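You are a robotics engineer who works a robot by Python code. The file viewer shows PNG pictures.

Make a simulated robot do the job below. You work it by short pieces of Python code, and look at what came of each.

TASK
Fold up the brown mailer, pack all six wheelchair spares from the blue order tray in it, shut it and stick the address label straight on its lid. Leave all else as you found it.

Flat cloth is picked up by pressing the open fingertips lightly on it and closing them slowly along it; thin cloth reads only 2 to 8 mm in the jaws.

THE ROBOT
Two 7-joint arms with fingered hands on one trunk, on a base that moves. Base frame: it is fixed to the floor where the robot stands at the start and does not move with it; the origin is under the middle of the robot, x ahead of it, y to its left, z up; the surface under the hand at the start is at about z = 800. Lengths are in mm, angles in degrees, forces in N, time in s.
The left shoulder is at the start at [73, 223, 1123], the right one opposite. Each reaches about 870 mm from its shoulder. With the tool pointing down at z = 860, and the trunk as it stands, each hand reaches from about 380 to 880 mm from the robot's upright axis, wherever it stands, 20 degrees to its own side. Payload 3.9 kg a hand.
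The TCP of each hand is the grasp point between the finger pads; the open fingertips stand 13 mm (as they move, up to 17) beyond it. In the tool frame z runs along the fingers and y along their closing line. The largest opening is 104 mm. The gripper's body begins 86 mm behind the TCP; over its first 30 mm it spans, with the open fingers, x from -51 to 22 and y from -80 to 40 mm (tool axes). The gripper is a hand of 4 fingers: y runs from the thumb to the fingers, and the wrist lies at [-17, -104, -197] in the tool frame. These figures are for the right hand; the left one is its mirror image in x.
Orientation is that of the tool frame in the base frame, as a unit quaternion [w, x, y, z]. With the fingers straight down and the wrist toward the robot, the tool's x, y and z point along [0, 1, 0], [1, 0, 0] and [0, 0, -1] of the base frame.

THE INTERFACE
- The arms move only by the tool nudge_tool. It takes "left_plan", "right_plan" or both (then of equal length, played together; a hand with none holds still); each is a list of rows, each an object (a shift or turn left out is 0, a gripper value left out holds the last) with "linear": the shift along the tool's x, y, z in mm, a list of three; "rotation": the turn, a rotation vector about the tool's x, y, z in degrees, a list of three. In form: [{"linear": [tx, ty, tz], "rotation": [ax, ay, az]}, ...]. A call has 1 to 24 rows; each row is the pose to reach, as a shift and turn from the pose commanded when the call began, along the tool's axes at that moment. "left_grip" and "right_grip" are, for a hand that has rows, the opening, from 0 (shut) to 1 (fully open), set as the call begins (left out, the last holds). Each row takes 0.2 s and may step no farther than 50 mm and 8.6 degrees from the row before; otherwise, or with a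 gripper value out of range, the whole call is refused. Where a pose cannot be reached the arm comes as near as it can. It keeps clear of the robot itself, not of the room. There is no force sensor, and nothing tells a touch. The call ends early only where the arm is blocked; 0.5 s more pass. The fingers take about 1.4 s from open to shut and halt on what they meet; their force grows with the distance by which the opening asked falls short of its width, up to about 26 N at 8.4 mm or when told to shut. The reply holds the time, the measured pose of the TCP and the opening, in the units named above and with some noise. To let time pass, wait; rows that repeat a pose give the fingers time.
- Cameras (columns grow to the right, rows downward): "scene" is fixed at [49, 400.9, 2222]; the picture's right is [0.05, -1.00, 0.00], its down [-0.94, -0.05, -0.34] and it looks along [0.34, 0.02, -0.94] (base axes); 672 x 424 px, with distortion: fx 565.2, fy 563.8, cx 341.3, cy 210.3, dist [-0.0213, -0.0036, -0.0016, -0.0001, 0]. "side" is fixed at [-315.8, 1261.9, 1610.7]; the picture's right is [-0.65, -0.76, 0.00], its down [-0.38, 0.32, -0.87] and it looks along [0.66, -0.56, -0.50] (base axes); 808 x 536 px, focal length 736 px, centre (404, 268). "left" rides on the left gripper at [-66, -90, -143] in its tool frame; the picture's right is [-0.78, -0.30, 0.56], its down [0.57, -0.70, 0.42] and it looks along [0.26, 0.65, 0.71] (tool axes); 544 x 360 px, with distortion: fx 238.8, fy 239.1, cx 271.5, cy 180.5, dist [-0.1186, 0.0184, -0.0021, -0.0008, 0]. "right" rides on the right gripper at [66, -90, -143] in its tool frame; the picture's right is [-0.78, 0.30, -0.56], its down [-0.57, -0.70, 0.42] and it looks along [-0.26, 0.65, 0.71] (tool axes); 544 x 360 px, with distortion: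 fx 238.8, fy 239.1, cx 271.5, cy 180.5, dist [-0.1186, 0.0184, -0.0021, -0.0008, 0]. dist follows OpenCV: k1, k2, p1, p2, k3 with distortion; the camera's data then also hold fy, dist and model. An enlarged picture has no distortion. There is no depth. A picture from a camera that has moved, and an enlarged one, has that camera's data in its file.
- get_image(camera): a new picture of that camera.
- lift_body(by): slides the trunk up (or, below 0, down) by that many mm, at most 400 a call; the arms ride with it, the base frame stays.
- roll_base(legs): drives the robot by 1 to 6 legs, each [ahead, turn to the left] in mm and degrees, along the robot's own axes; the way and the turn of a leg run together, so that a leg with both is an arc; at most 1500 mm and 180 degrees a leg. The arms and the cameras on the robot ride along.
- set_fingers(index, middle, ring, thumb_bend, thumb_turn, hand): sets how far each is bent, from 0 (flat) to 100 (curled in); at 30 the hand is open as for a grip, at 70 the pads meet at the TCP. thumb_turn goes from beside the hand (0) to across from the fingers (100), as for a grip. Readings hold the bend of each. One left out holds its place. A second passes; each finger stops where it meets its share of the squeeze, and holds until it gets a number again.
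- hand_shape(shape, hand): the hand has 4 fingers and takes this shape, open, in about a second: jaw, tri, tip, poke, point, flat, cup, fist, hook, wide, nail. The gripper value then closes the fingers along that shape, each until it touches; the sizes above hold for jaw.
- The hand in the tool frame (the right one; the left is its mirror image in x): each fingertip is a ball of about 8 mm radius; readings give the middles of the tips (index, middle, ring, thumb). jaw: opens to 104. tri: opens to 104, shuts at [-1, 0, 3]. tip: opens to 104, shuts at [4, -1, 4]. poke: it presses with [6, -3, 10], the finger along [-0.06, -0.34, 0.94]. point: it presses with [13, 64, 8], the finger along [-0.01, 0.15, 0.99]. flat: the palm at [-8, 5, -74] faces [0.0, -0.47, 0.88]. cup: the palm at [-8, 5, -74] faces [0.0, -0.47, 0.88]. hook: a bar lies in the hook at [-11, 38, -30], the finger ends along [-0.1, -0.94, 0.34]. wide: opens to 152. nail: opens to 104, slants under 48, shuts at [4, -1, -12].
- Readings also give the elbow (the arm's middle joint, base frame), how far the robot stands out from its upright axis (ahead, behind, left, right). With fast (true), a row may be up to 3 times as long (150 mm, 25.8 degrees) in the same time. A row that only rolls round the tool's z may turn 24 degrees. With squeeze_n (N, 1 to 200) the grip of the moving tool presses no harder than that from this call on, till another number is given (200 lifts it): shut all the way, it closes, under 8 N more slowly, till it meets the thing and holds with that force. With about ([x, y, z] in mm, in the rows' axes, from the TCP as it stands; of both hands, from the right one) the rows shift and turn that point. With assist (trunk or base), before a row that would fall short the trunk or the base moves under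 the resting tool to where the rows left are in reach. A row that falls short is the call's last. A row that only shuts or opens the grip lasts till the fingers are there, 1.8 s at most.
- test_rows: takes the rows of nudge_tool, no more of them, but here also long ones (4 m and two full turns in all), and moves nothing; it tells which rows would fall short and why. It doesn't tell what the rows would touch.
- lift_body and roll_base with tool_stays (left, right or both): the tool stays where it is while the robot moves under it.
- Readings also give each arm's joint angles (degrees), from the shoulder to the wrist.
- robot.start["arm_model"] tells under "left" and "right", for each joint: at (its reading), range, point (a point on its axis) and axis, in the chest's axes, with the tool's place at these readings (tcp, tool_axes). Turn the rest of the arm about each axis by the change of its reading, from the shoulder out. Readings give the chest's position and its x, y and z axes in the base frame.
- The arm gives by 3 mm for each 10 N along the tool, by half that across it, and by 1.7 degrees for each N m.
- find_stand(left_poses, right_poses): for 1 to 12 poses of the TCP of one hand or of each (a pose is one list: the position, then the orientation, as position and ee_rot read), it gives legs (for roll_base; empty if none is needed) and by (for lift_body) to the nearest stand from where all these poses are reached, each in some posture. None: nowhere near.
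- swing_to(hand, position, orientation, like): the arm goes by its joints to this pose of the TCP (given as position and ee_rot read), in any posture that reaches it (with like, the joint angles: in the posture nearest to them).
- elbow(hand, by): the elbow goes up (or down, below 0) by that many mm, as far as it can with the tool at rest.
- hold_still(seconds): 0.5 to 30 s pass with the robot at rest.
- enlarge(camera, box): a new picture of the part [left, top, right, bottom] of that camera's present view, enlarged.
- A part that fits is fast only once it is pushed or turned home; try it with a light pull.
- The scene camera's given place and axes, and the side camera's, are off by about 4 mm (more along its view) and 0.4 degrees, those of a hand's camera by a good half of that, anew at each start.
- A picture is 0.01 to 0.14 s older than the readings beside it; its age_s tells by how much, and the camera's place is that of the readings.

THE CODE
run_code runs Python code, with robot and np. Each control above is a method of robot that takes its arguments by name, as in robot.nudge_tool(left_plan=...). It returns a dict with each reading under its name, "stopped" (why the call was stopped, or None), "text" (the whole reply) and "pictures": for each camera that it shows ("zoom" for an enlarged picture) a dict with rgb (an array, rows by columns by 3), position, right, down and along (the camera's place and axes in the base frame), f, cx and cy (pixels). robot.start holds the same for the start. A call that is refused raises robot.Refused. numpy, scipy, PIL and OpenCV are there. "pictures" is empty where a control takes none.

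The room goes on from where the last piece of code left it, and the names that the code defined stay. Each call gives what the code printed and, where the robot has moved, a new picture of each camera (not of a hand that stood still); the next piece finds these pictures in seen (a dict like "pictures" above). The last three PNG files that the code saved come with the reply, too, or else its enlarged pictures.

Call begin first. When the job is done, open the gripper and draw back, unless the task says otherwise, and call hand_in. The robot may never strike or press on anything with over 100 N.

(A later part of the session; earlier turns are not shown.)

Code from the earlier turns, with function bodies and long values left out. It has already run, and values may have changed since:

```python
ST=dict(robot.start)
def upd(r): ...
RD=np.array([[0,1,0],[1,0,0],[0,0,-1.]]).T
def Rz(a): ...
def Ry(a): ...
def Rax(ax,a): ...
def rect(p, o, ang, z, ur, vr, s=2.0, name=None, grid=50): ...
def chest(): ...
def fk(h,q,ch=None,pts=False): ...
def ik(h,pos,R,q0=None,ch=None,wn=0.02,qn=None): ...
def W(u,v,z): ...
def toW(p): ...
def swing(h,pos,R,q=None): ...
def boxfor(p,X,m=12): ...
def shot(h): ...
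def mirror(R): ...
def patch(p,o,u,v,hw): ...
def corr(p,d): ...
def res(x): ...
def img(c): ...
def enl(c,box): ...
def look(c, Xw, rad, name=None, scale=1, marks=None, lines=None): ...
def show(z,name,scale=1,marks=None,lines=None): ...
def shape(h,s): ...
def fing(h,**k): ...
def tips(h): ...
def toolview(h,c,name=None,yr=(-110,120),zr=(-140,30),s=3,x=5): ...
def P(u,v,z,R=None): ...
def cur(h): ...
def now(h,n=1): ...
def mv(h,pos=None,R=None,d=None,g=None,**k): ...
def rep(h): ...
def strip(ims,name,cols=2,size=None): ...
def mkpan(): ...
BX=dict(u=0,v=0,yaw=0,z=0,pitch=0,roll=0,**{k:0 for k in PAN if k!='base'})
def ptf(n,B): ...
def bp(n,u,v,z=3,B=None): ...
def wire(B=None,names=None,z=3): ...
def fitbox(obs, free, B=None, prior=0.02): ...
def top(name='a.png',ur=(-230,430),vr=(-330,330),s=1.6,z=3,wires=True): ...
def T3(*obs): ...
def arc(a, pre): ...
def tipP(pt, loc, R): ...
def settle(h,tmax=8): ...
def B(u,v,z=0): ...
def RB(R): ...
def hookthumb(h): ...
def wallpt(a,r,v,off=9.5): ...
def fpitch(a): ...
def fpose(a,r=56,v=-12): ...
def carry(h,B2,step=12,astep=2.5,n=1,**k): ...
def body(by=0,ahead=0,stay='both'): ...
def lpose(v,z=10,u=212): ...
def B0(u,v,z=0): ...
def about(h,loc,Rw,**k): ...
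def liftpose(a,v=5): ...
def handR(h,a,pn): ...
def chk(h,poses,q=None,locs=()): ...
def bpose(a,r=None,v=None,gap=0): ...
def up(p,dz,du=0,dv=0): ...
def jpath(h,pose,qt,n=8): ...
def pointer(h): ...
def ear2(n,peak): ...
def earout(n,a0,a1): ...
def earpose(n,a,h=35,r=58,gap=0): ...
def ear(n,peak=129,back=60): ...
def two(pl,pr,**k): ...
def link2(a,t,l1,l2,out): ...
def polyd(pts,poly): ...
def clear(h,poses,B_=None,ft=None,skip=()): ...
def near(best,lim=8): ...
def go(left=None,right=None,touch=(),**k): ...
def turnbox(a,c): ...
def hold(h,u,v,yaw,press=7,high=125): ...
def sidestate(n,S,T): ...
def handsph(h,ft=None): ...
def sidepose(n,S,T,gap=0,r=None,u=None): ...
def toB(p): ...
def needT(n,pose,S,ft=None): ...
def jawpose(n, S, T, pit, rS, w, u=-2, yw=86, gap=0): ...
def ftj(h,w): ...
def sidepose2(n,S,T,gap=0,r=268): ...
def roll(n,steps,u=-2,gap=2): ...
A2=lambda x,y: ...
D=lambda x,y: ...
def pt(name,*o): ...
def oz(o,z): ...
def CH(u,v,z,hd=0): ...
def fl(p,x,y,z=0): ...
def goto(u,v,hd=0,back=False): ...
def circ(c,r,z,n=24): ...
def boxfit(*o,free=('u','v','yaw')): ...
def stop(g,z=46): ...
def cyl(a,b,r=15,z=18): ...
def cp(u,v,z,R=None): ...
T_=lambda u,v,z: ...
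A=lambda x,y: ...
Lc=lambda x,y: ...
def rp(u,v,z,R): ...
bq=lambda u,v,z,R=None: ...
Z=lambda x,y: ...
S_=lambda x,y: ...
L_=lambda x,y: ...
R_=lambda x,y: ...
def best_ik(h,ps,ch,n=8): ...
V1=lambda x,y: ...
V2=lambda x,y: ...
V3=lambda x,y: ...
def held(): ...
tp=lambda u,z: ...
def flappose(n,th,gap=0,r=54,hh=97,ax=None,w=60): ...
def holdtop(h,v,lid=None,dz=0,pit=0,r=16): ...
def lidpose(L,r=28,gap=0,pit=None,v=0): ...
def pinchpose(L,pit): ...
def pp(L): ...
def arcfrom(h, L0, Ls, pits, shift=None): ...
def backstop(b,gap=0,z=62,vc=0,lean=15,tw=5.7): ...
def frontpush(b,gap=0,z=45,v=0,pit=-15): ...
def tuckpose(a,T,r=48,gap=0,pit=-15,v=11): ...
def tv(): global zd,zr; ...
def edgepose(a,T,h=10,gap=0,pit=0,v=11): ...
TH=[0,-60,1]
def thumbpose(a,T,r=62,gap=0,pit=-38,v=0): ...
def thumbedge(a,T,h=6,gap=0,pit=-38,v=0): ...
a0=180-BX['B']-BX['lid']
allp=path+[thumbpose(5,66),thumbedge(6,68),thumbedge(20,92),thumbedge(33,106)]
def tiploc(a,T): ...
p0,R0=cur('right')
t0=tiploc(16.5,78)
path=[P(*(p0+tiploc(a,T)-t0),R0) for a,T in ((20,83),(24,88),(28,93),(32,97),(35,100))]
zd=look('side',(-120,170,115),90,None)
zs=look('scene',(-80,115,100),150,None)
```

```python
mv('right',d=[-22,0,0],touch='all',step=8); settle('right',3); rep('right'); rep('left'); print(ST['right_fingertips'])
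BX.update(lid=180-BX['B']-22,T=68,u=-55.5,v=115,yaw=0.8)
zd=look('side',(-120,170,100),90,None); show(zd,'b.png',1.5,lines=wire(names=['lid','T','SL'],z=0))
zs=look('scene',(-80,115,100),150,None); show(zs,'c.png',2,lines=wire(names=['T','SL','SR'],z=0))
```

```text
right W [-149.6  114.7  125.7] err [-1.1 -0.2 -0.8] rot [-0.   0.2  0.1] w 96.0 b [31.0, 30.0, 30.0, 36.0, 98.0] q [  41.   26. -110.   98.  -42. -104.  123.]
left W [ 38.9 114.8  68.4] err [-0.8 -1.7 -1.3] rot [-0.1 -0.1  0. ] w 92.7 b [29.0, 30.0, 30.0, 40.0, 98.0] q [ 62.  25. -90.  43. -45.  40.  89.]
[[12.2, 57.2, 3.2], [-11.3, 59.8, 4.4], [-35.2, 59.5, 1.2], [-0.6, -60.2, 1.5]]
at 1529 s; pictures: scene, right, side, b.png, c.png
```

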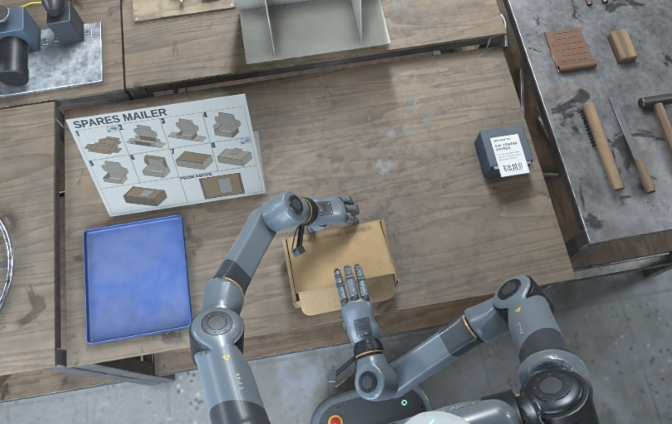

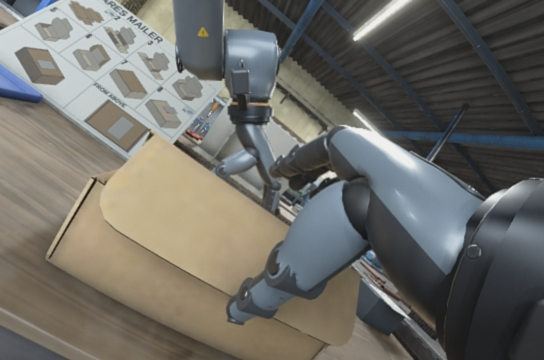

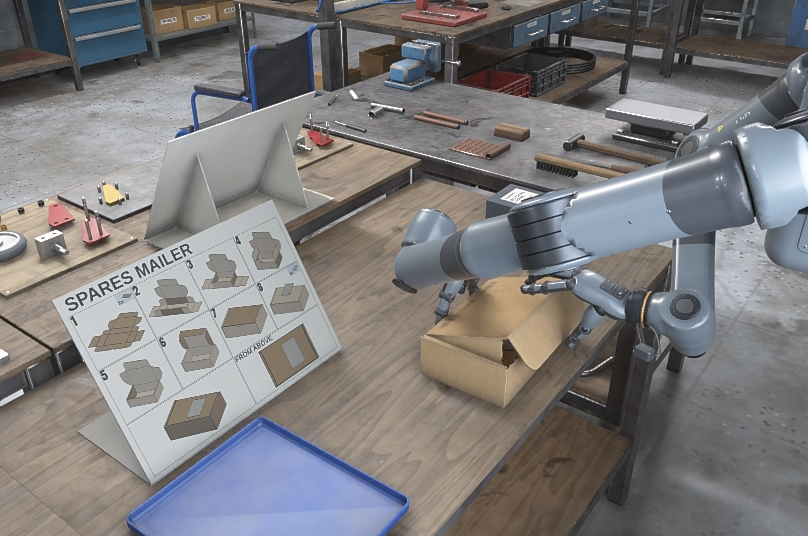

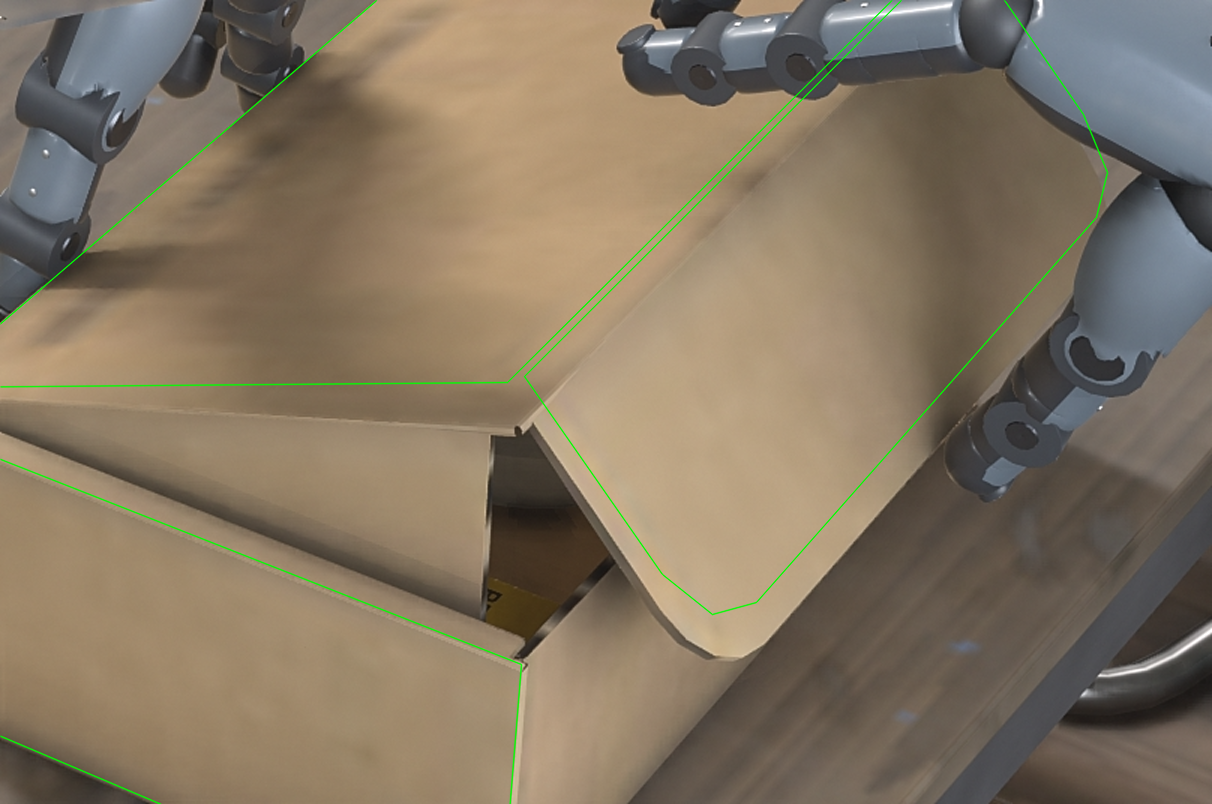

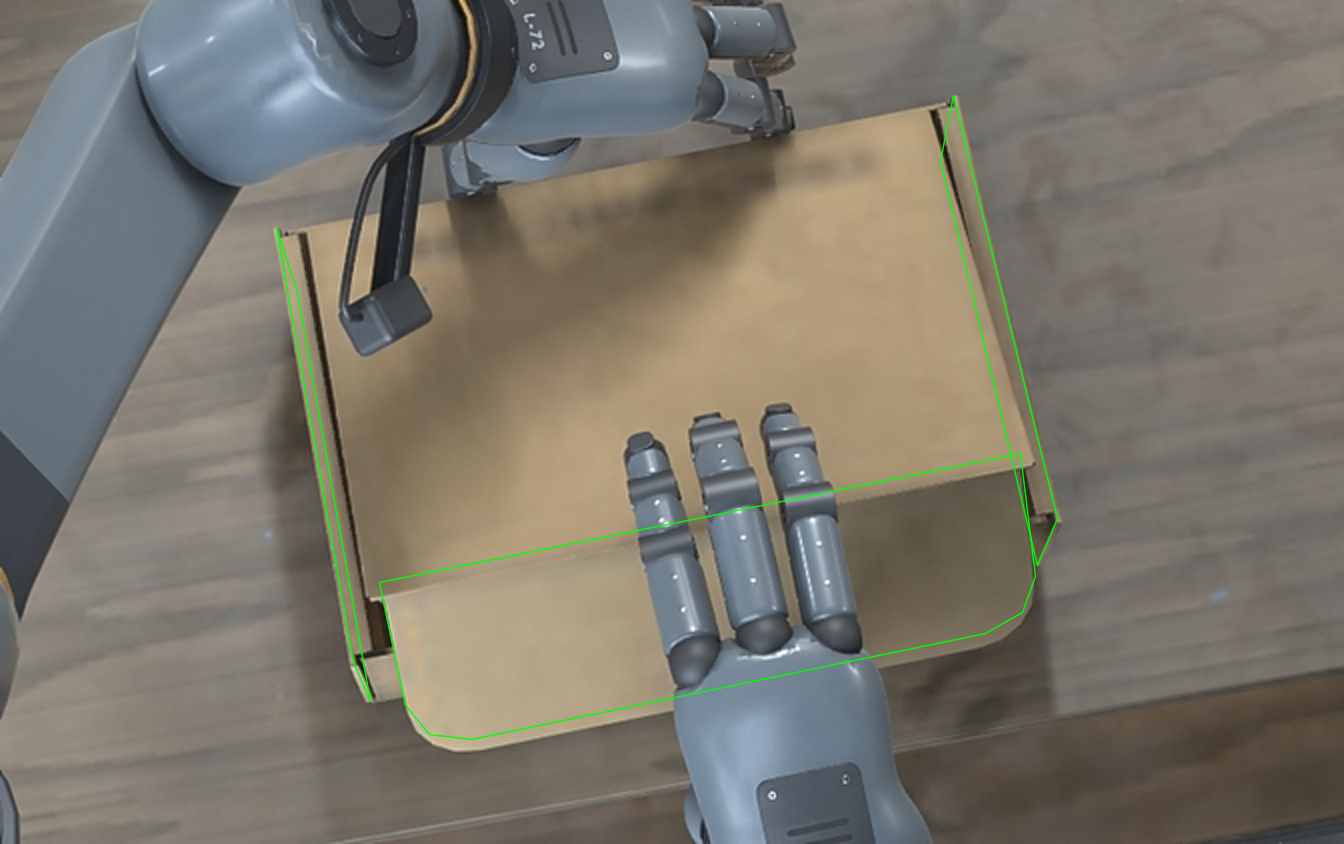

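```python
BX.update(lid=180-BX['B']-18,T=67)
path=[thumbpose(18,67,60,22,-46),thumbpose(18,67,55,8,-46)]
go(right=path,quiet=True,step=8)
seq=[(18,67,55,0),(18,74,54,-2),(19,82,53,-4),(21,89,52,-5),(25,96,52,-6),(29,102,51,-6),(31,107,51,-6)]
path=[thumbpose(a,T,r,g,-46) for a,T,r,g in seq]
go(right=path,touch='all',step=6,quiet=True); rep('right'); rep('left'); print(toB(tips('right')[3]))
BX.update(lid=180-BX['B']-31,T=107)
zd=look('side',(-130,190,105),70,None); show(zd,'b.png',1.5,lines=wire(names=['lid','T','SL'],z=0))
zr=look('right',bp('T',375,70,0),70,None); show(zr,'c.png',2)
zs=look('scene',bp('T',375,100,0),45,None); show(zs,'a.png',2)
```

```text
right W [-89.2 115.2 157.6] err [-1.3  0.7  0.1] rot [-0.2  0.4 -0.1] w 93.4 b [31.0, 30.0, 30.0, 38.0, 97.0] q [ 40.  30. -98.  99. -43. -95. 116.]
left W [ 43.1 115.5  70.3] err [ 3.4 -0.9  0.6] rot [ 0.  -0.1  0.3] w 90.4 b [35.0, 30.0, 30.0, 40.0, 98.0] q [ 62.  25. -90.  43. -45.  40.  89.]
[-74.1   2.1 113.7]
at 1538 s; pictures: scene, right, side, b.png, c.png, a.png
```

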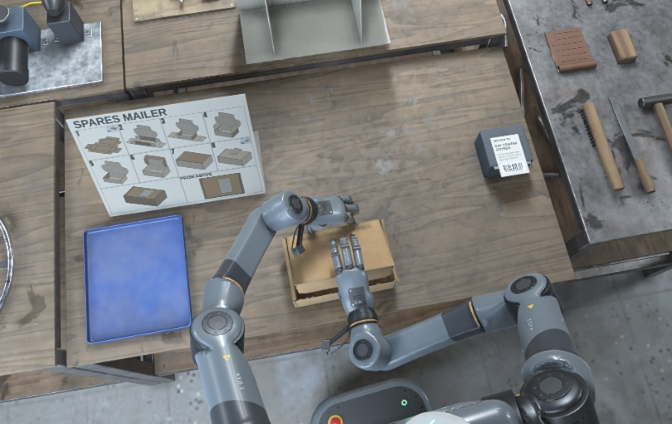

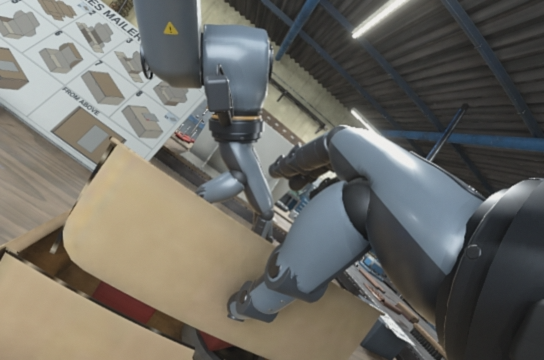

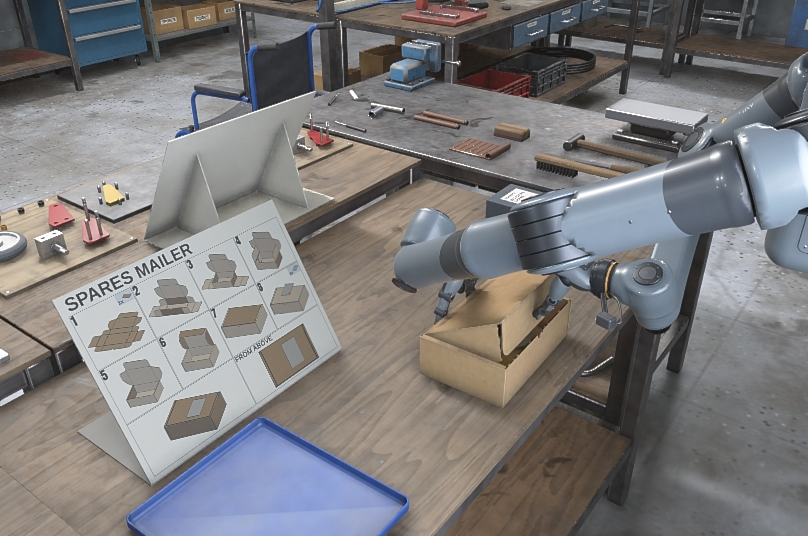

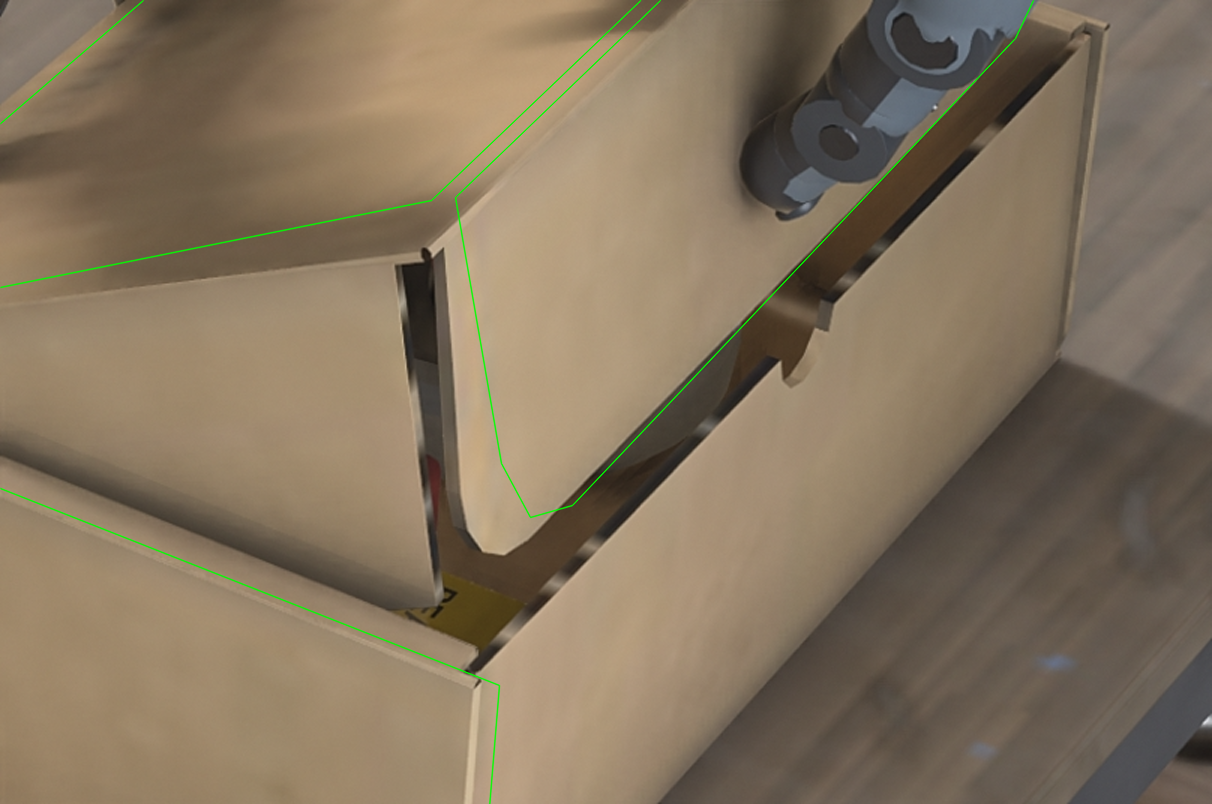

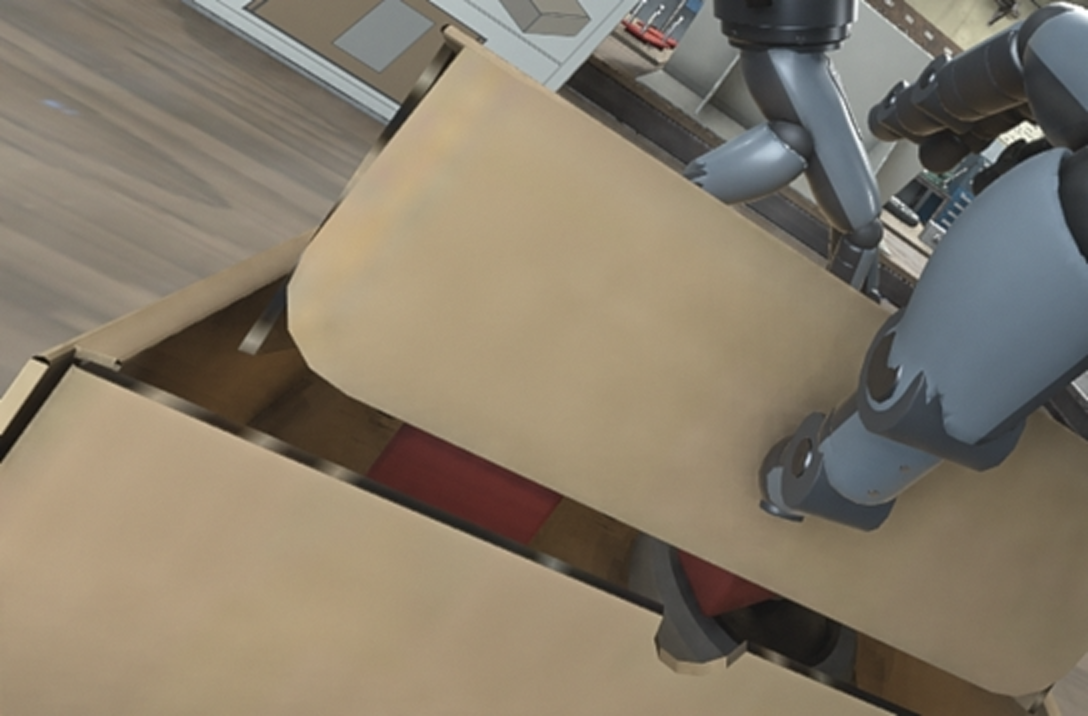

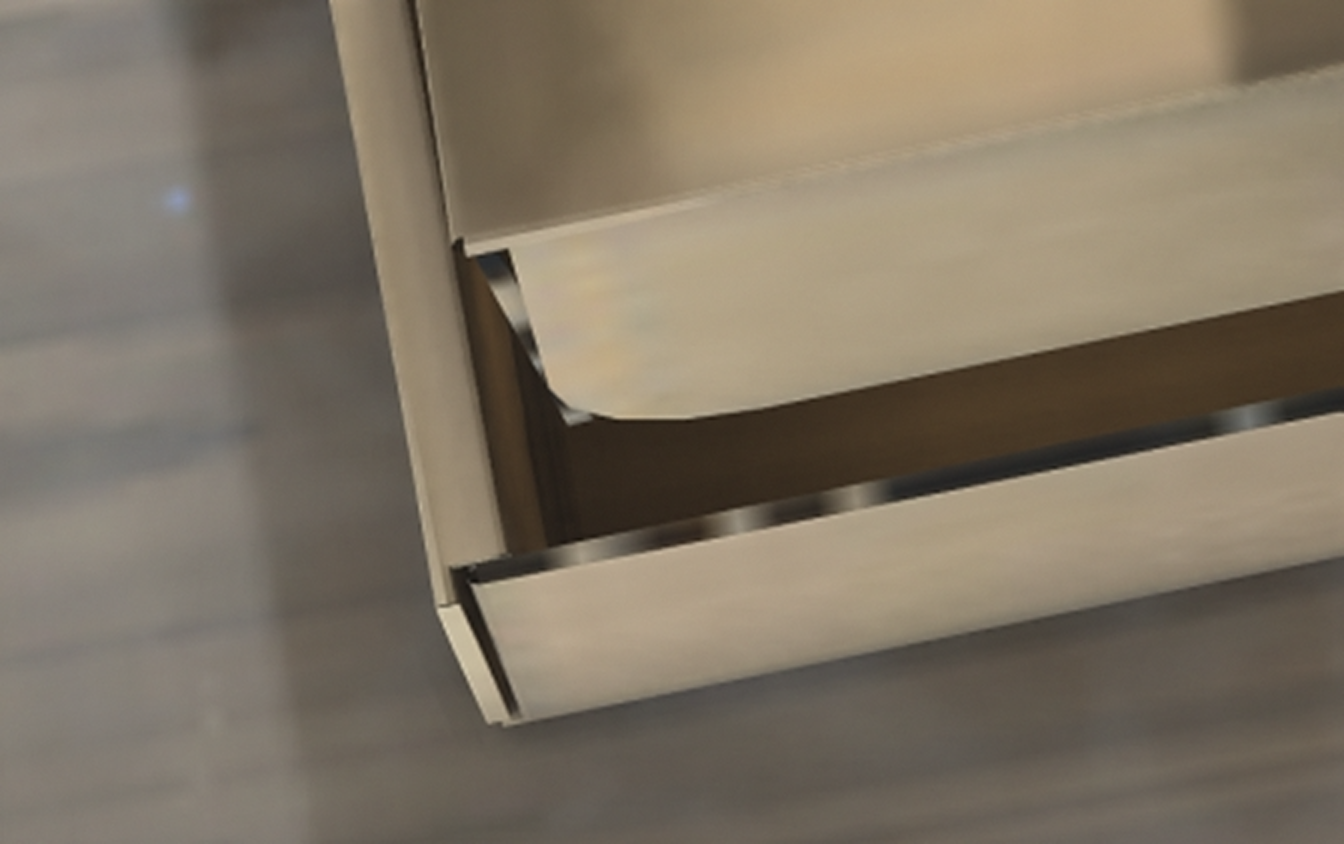

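```python
p0,R0=cur('right'); th=p0+R0@np.array(TH); hp=bp('lid',160.5,0,1.5); ax=Rz(BX['yaw'])@np.array([0,-1,0.])
path=[]
for i,d in enumerate((2.5,5,7,8.7)):
    q=hp+Rax(ax,d)@(th-hp)+np.array([-0.6*(i+1),0,0]); path.append(tipP(q,TH,R0)); print(toB(q).round(1))
go(right=path,touch='all',step=6,quiet=True); rep('right'); print(toB(tips('right')[3]))
BX.update(lid=180-BX['B']-19,T=104)
zd=look('side',(-130,190,95),70,None); show(zd,'a.png',1.5)
mv('right',d=[-18,0,4],touch='all',step=6); upd(robot.hold_still(seconds=.5))
zd=look('side',(-130,190,95),70,None); show(zd,'b.png',1.5,lines=wire(names=['lid','T','SL'],z=0))
zr=look('right',bp('T',375,70,0),70,None); show(zr,'c.png',2)
```

```text
[-75.2   0.  107. ]
[-76.8   0.  100.4]
[-78.   0.  95.]
[-79.    0.   90.4]
right W [-93.5 113.9 133.9] err [-0.  -0.6 -0.4] rot [-0.3  0.1 -0.2] w 90.9 b [31.0, 30.0, 30.0, 40.0, 98.0] q [ 38.  28. -99.  95. -44. -94. 118.]
[-77.4  -0.7  92.5]
at 1546 s; pictures: scene, right, side, a.png, b.png, c.png
```

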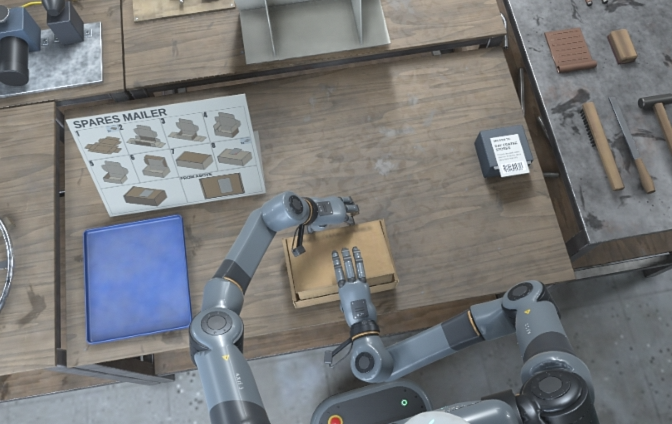

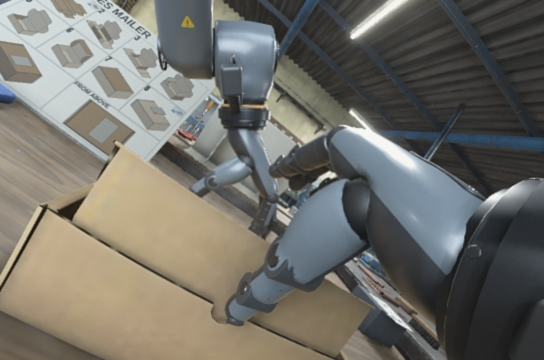

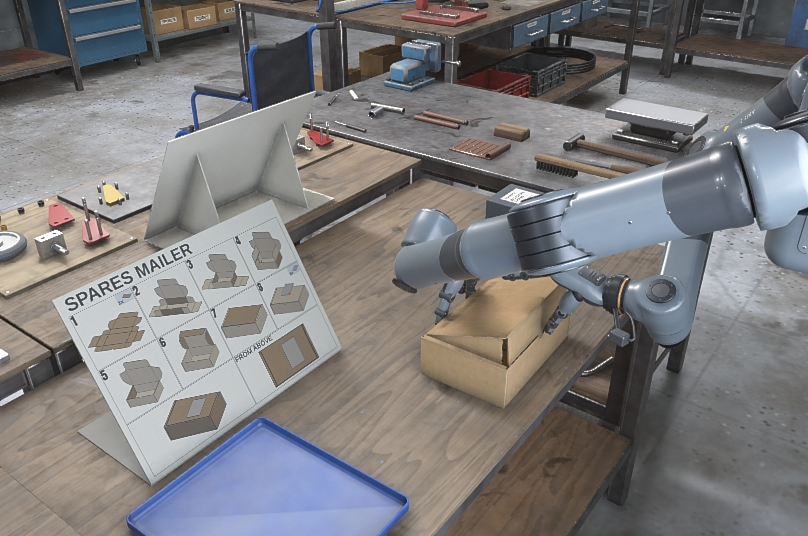

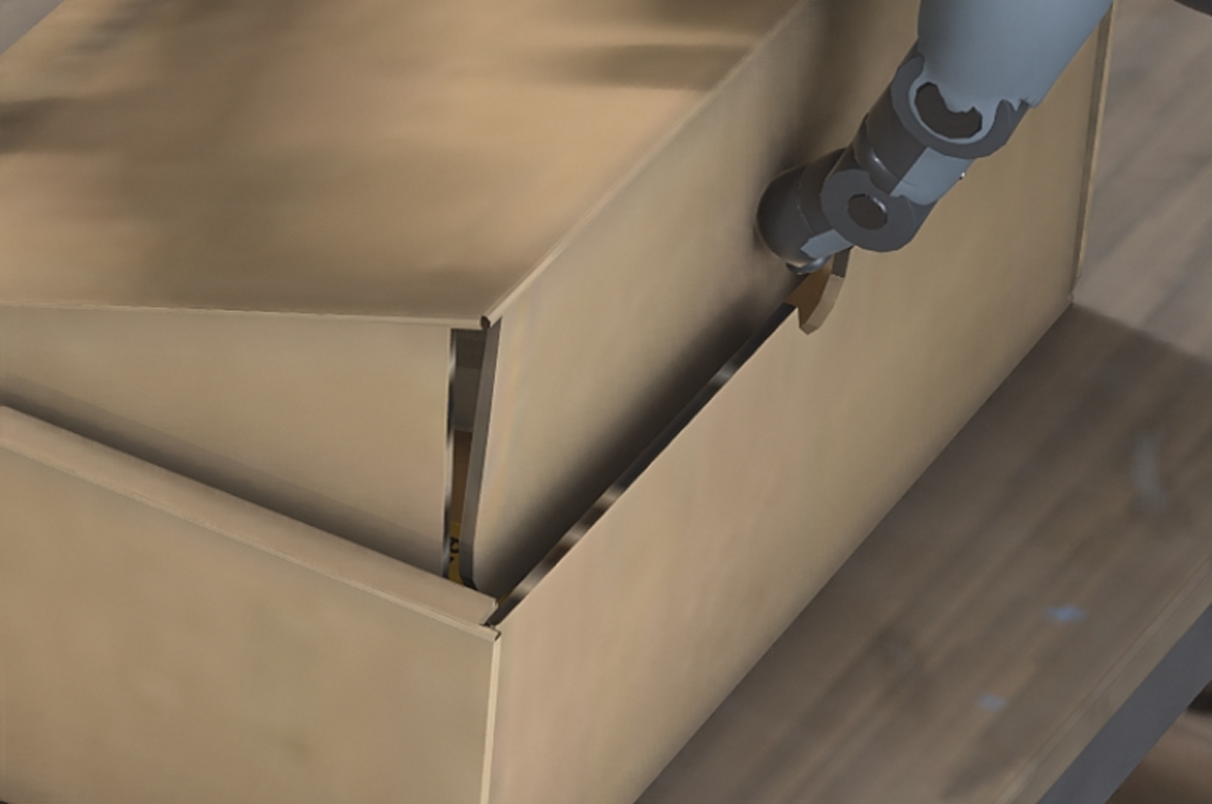

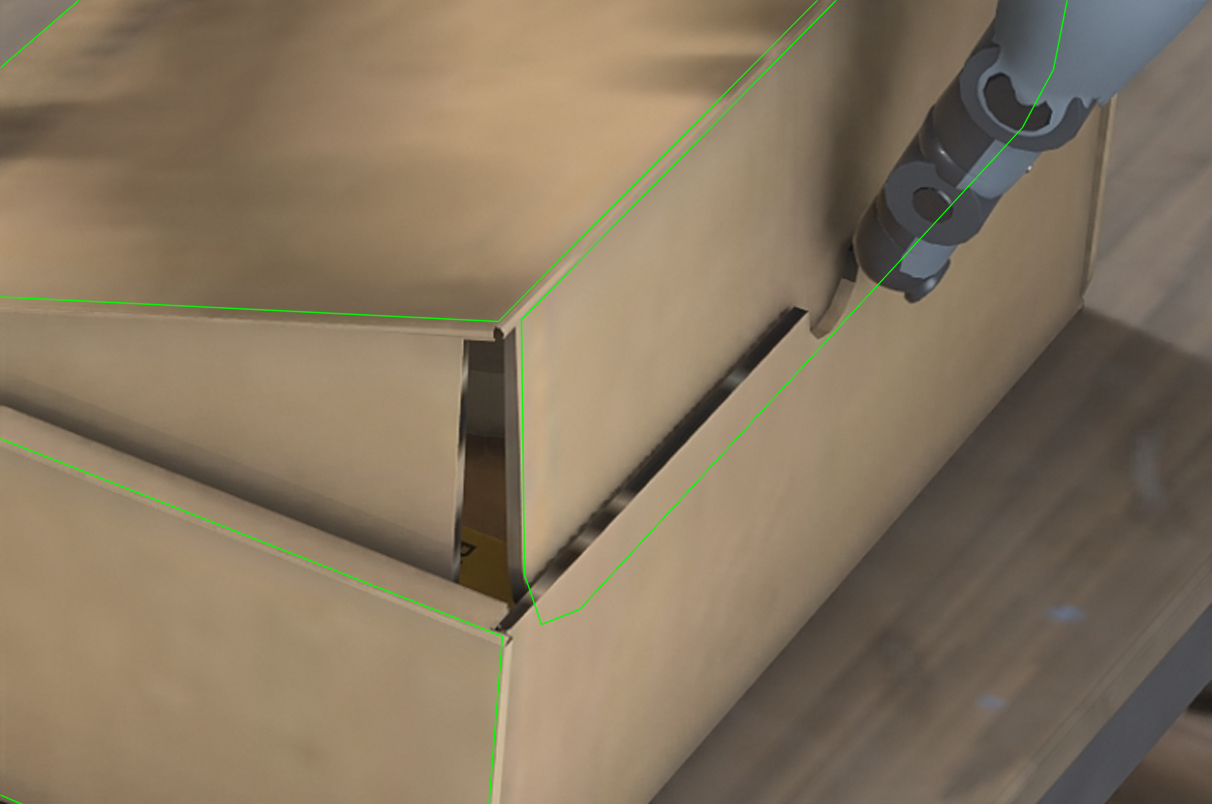

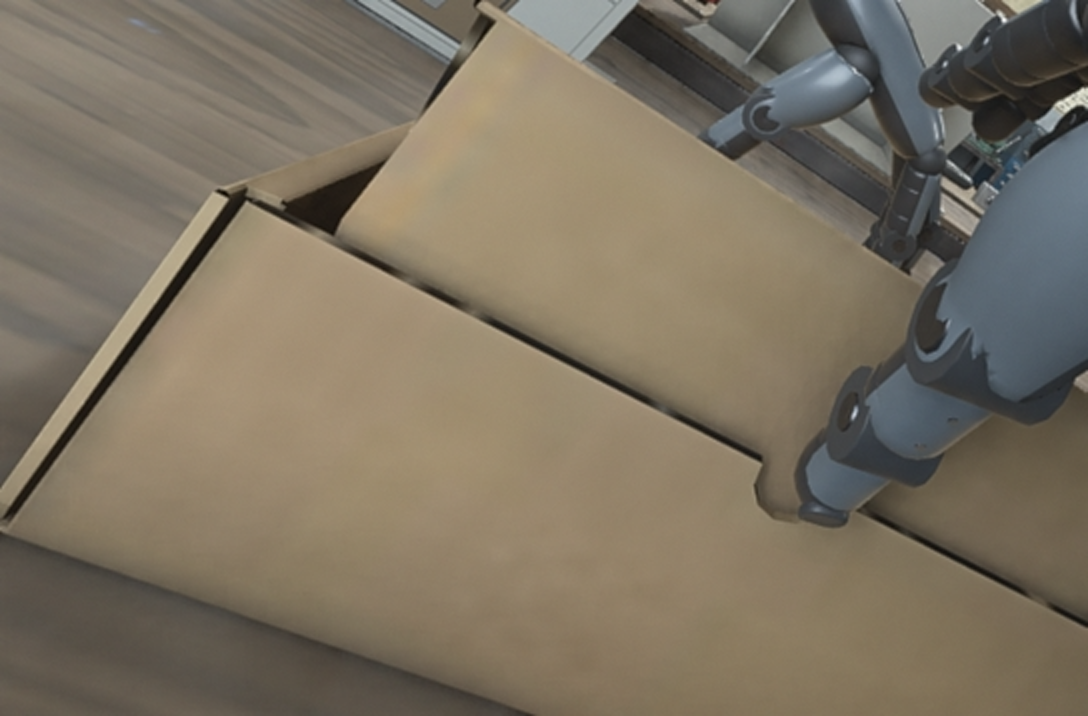

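```python
mv('left',d=[14,0,6],touch='all'); mv('left',d=[0,0,130]); mv('left',d=[-40,110,70])
mv('right',d=[-15,0,50],touch='all')
def lidpress(a,rl=140,gap=0,pit=-8):
    b=dict(BX,lid=180-BX['B']-a); pt=bp('lid',160.5+rl,8,-8-gap,b)
    return tipP(pt,[0,0,3.7],Rz(b['yaw'])@Ry(pit)@RD)
go(right=[lidpress(19,gap=60)],quiet=True); mv('right',g=0,squeeze_n=15); settle('right',3)
go(right=[lidpress(19,gap=8)],quiet=True)
go(right=[lidpress(a) for a in (19,14,9,5,2.5)],touch='all',step=6,quiet=True); rep('right'); print(tips('right'))
BX.update(lid=180-BX['B']-2.5,T=92)
zd=look('side',(-100,150,70),110,None); show(zd,'b.png',1.5)
zr=look('right',bp('T',330,90,0),60,None); show(zr,'c.png',2)
```

```text
right W [-117.5  121.8   99.4] err [ 0.2 -0.3 -0.8] rot [ 0.1 -0.  -0. ] w 0.2 b [71.0, 71.0, 71.0, 72.0, 100.0] q [ 36.  31. -85. 108.  -8. -84. 100.]
[[-113.1  128.6   96.3]
 [-114.1  110.6   96.3]
 [-112.9   91.7   98.9]
 [-121.4  121.5   97.4]]
at 1562 s; pictures: scene, right, left, side, b.png, c.png
```

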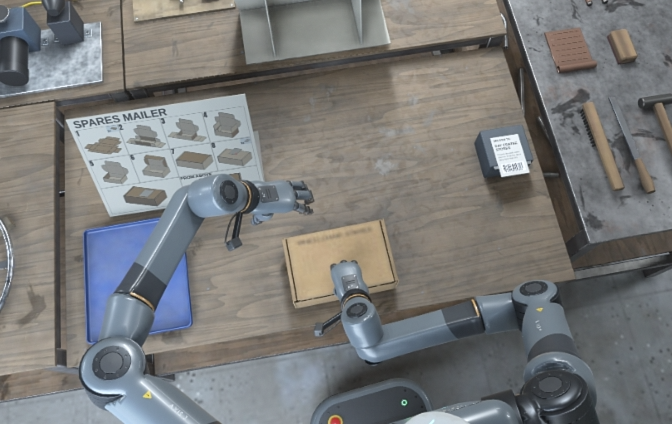

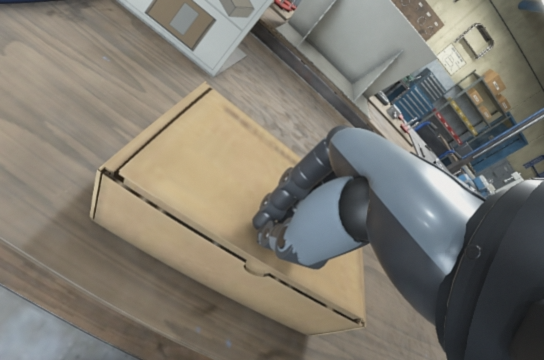

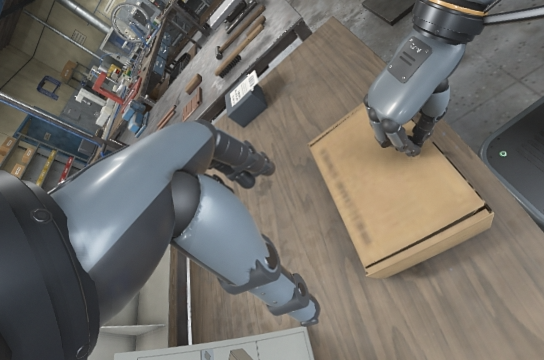

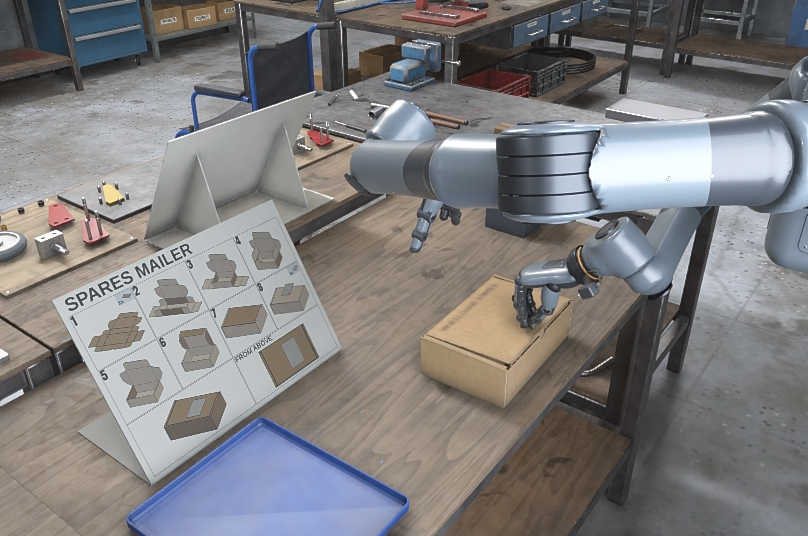

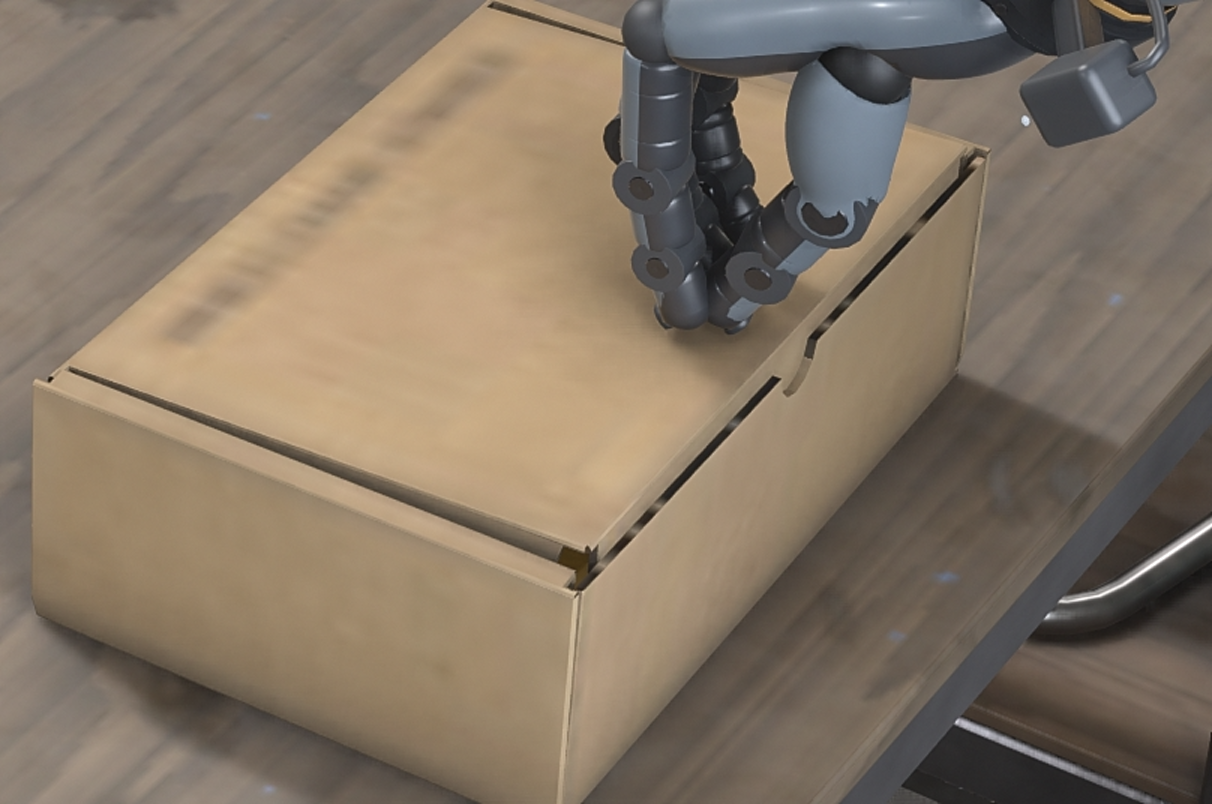

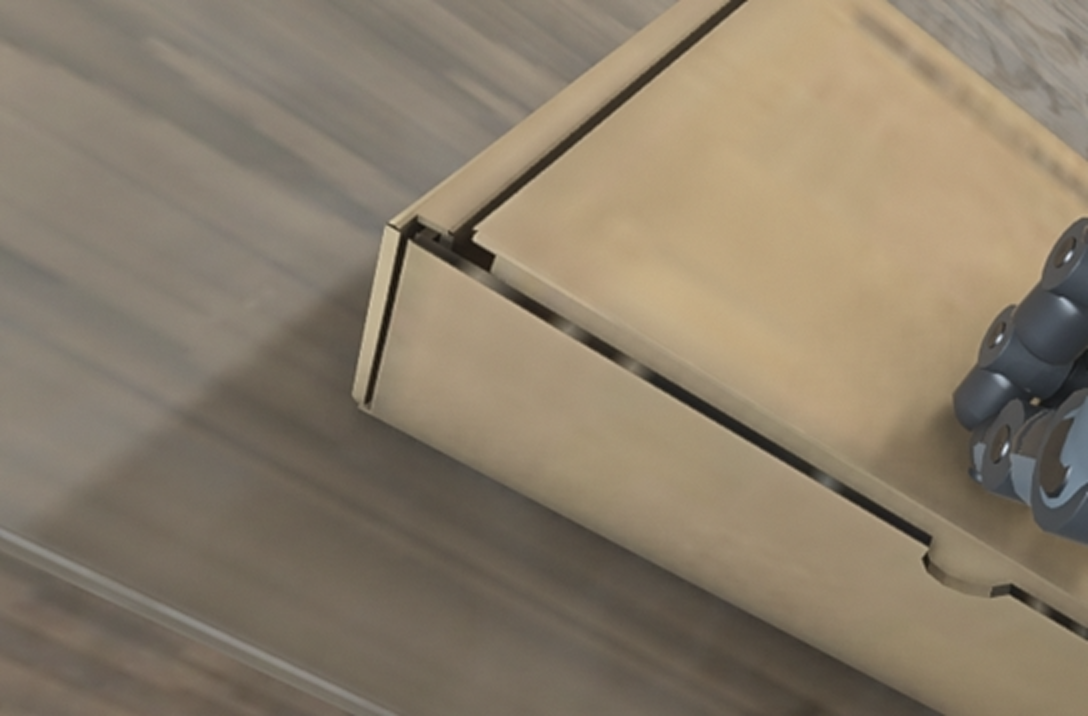

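```python
go(right=[lidpress(1),lidpress(0),lidpress(-1.2)],touch='all',step=3,quiet=True); rep('right'); print(tips('right'))
upd(robot.hold_still(seconds=2)); rep('right')
zr=look('right',bp('T',330,90,0),50,None); show(zr,'a.png',2)
BX.update(lid=180-BX['B'],T=90)
mv('right',d=[0,0,15],touch='all',step=5); mv('right',d=[-10,0,25]); upd(robot.hold_still(seconds=2))
zd=look('side',(-100,150,70),110,None); show(zd,'b.png',1.5)
zr=look('right',bp('T',330,90,0),50,None); show(zr,'c.png',2)
```

```text
right W [-119.2  122.    91.1] err [-0.8 -0.1 -0.1] rot [ 0.1 -0.  -0. ] w 0.2 b [71.0, 71.0, 71.0, 72.0, 100.0] q [ 36.  31. -85. 107.  -8. -83. 100.]
[[-114.8  128.8   88. ]
 [-115.8  110.8   88. ]
 [-114.6   91.9   90.6]
 [-123.1  121.7   89.1]]
right W [-118.7  122.    91.2] err [-0.2 -0.1  0. ] rot [ 0.1 -0.  -0. ] w 0.2 b [71.0, 71.0, 71.0, 72.0, 100.0] q [ 36.  31. -85. 107.  -8. -83. 100.]
at 1569 s; pictures: scene, right, side, a.png, b.png, c.png
```

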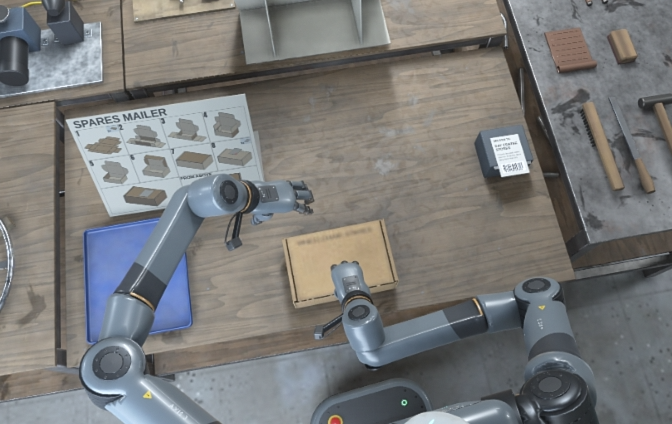

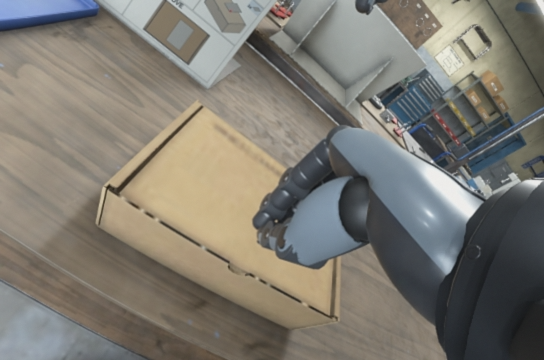

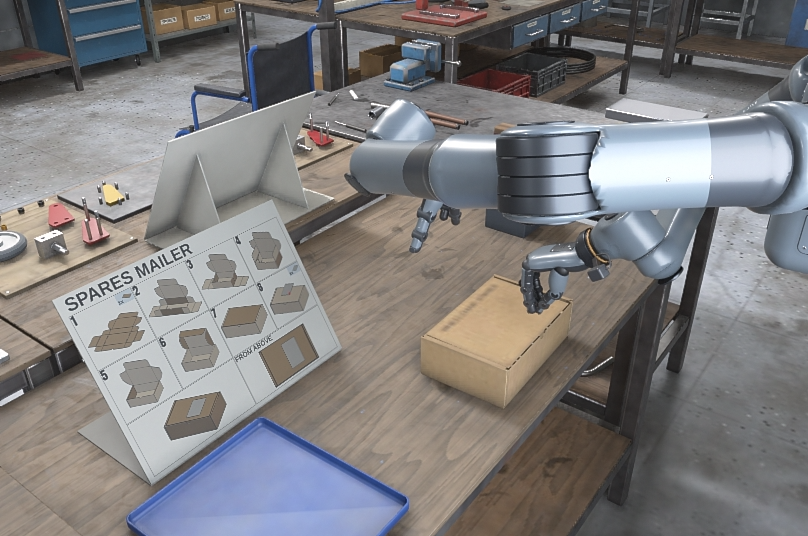

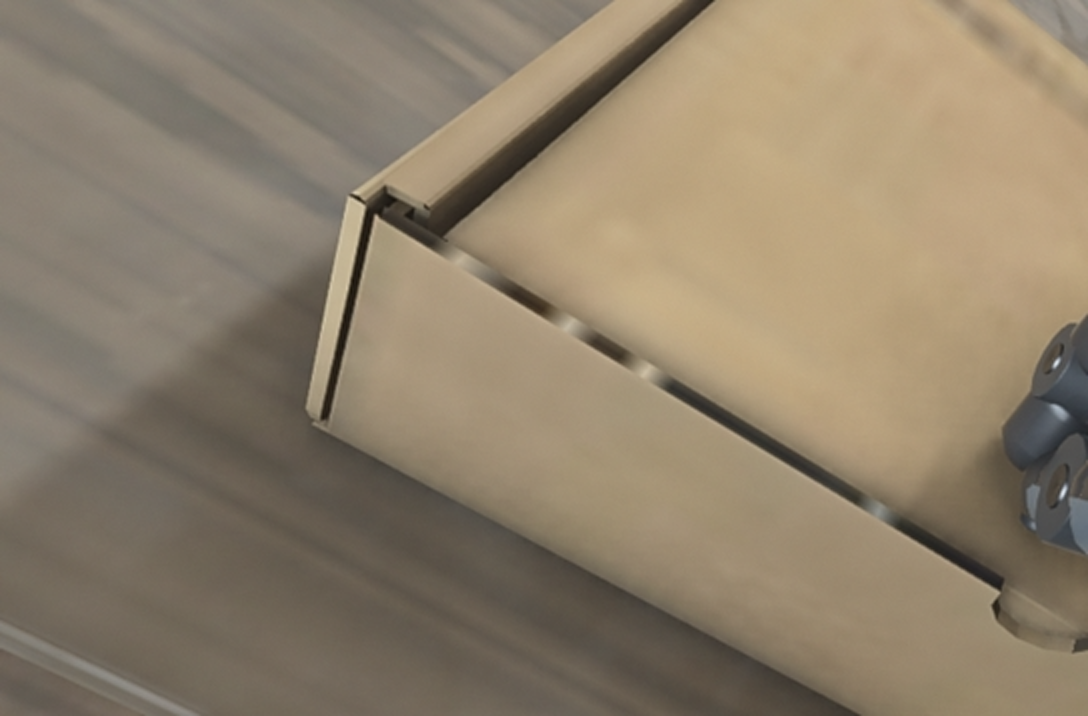

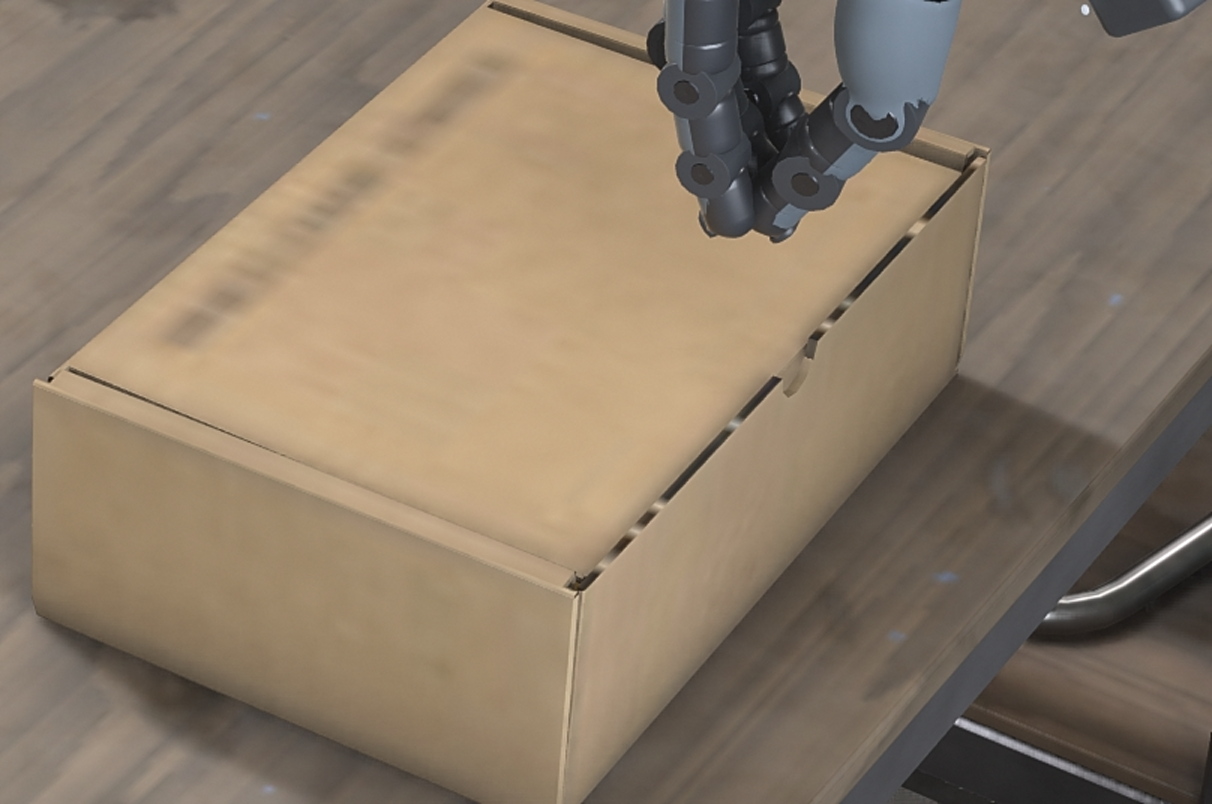

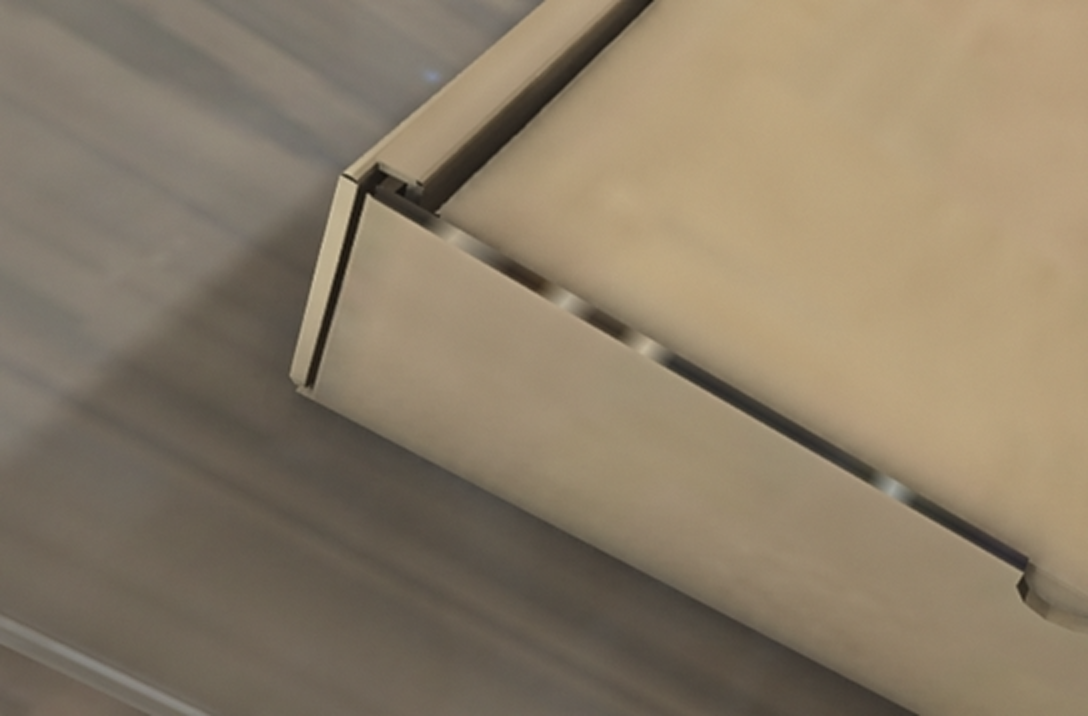

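```python
BX.update(lid=181-BX['B'],T=89)
mv('right',g=1,squeeze_n=200,d=[0,0,20],touch='all'); mv('right',[-60,-100,170],Ry(-20)@RD)
za=look('scene',(145,-378,70),80,'a.png',2)
zb=look('side',(125,-378,60),80,'b.png',1.5)
zc=enl('scene',[170,135,270,205]); show(zc,'c.png',2)
```

```text
at 1573 s; pictures: scene, right, side, a.png, b.png, c.png
```

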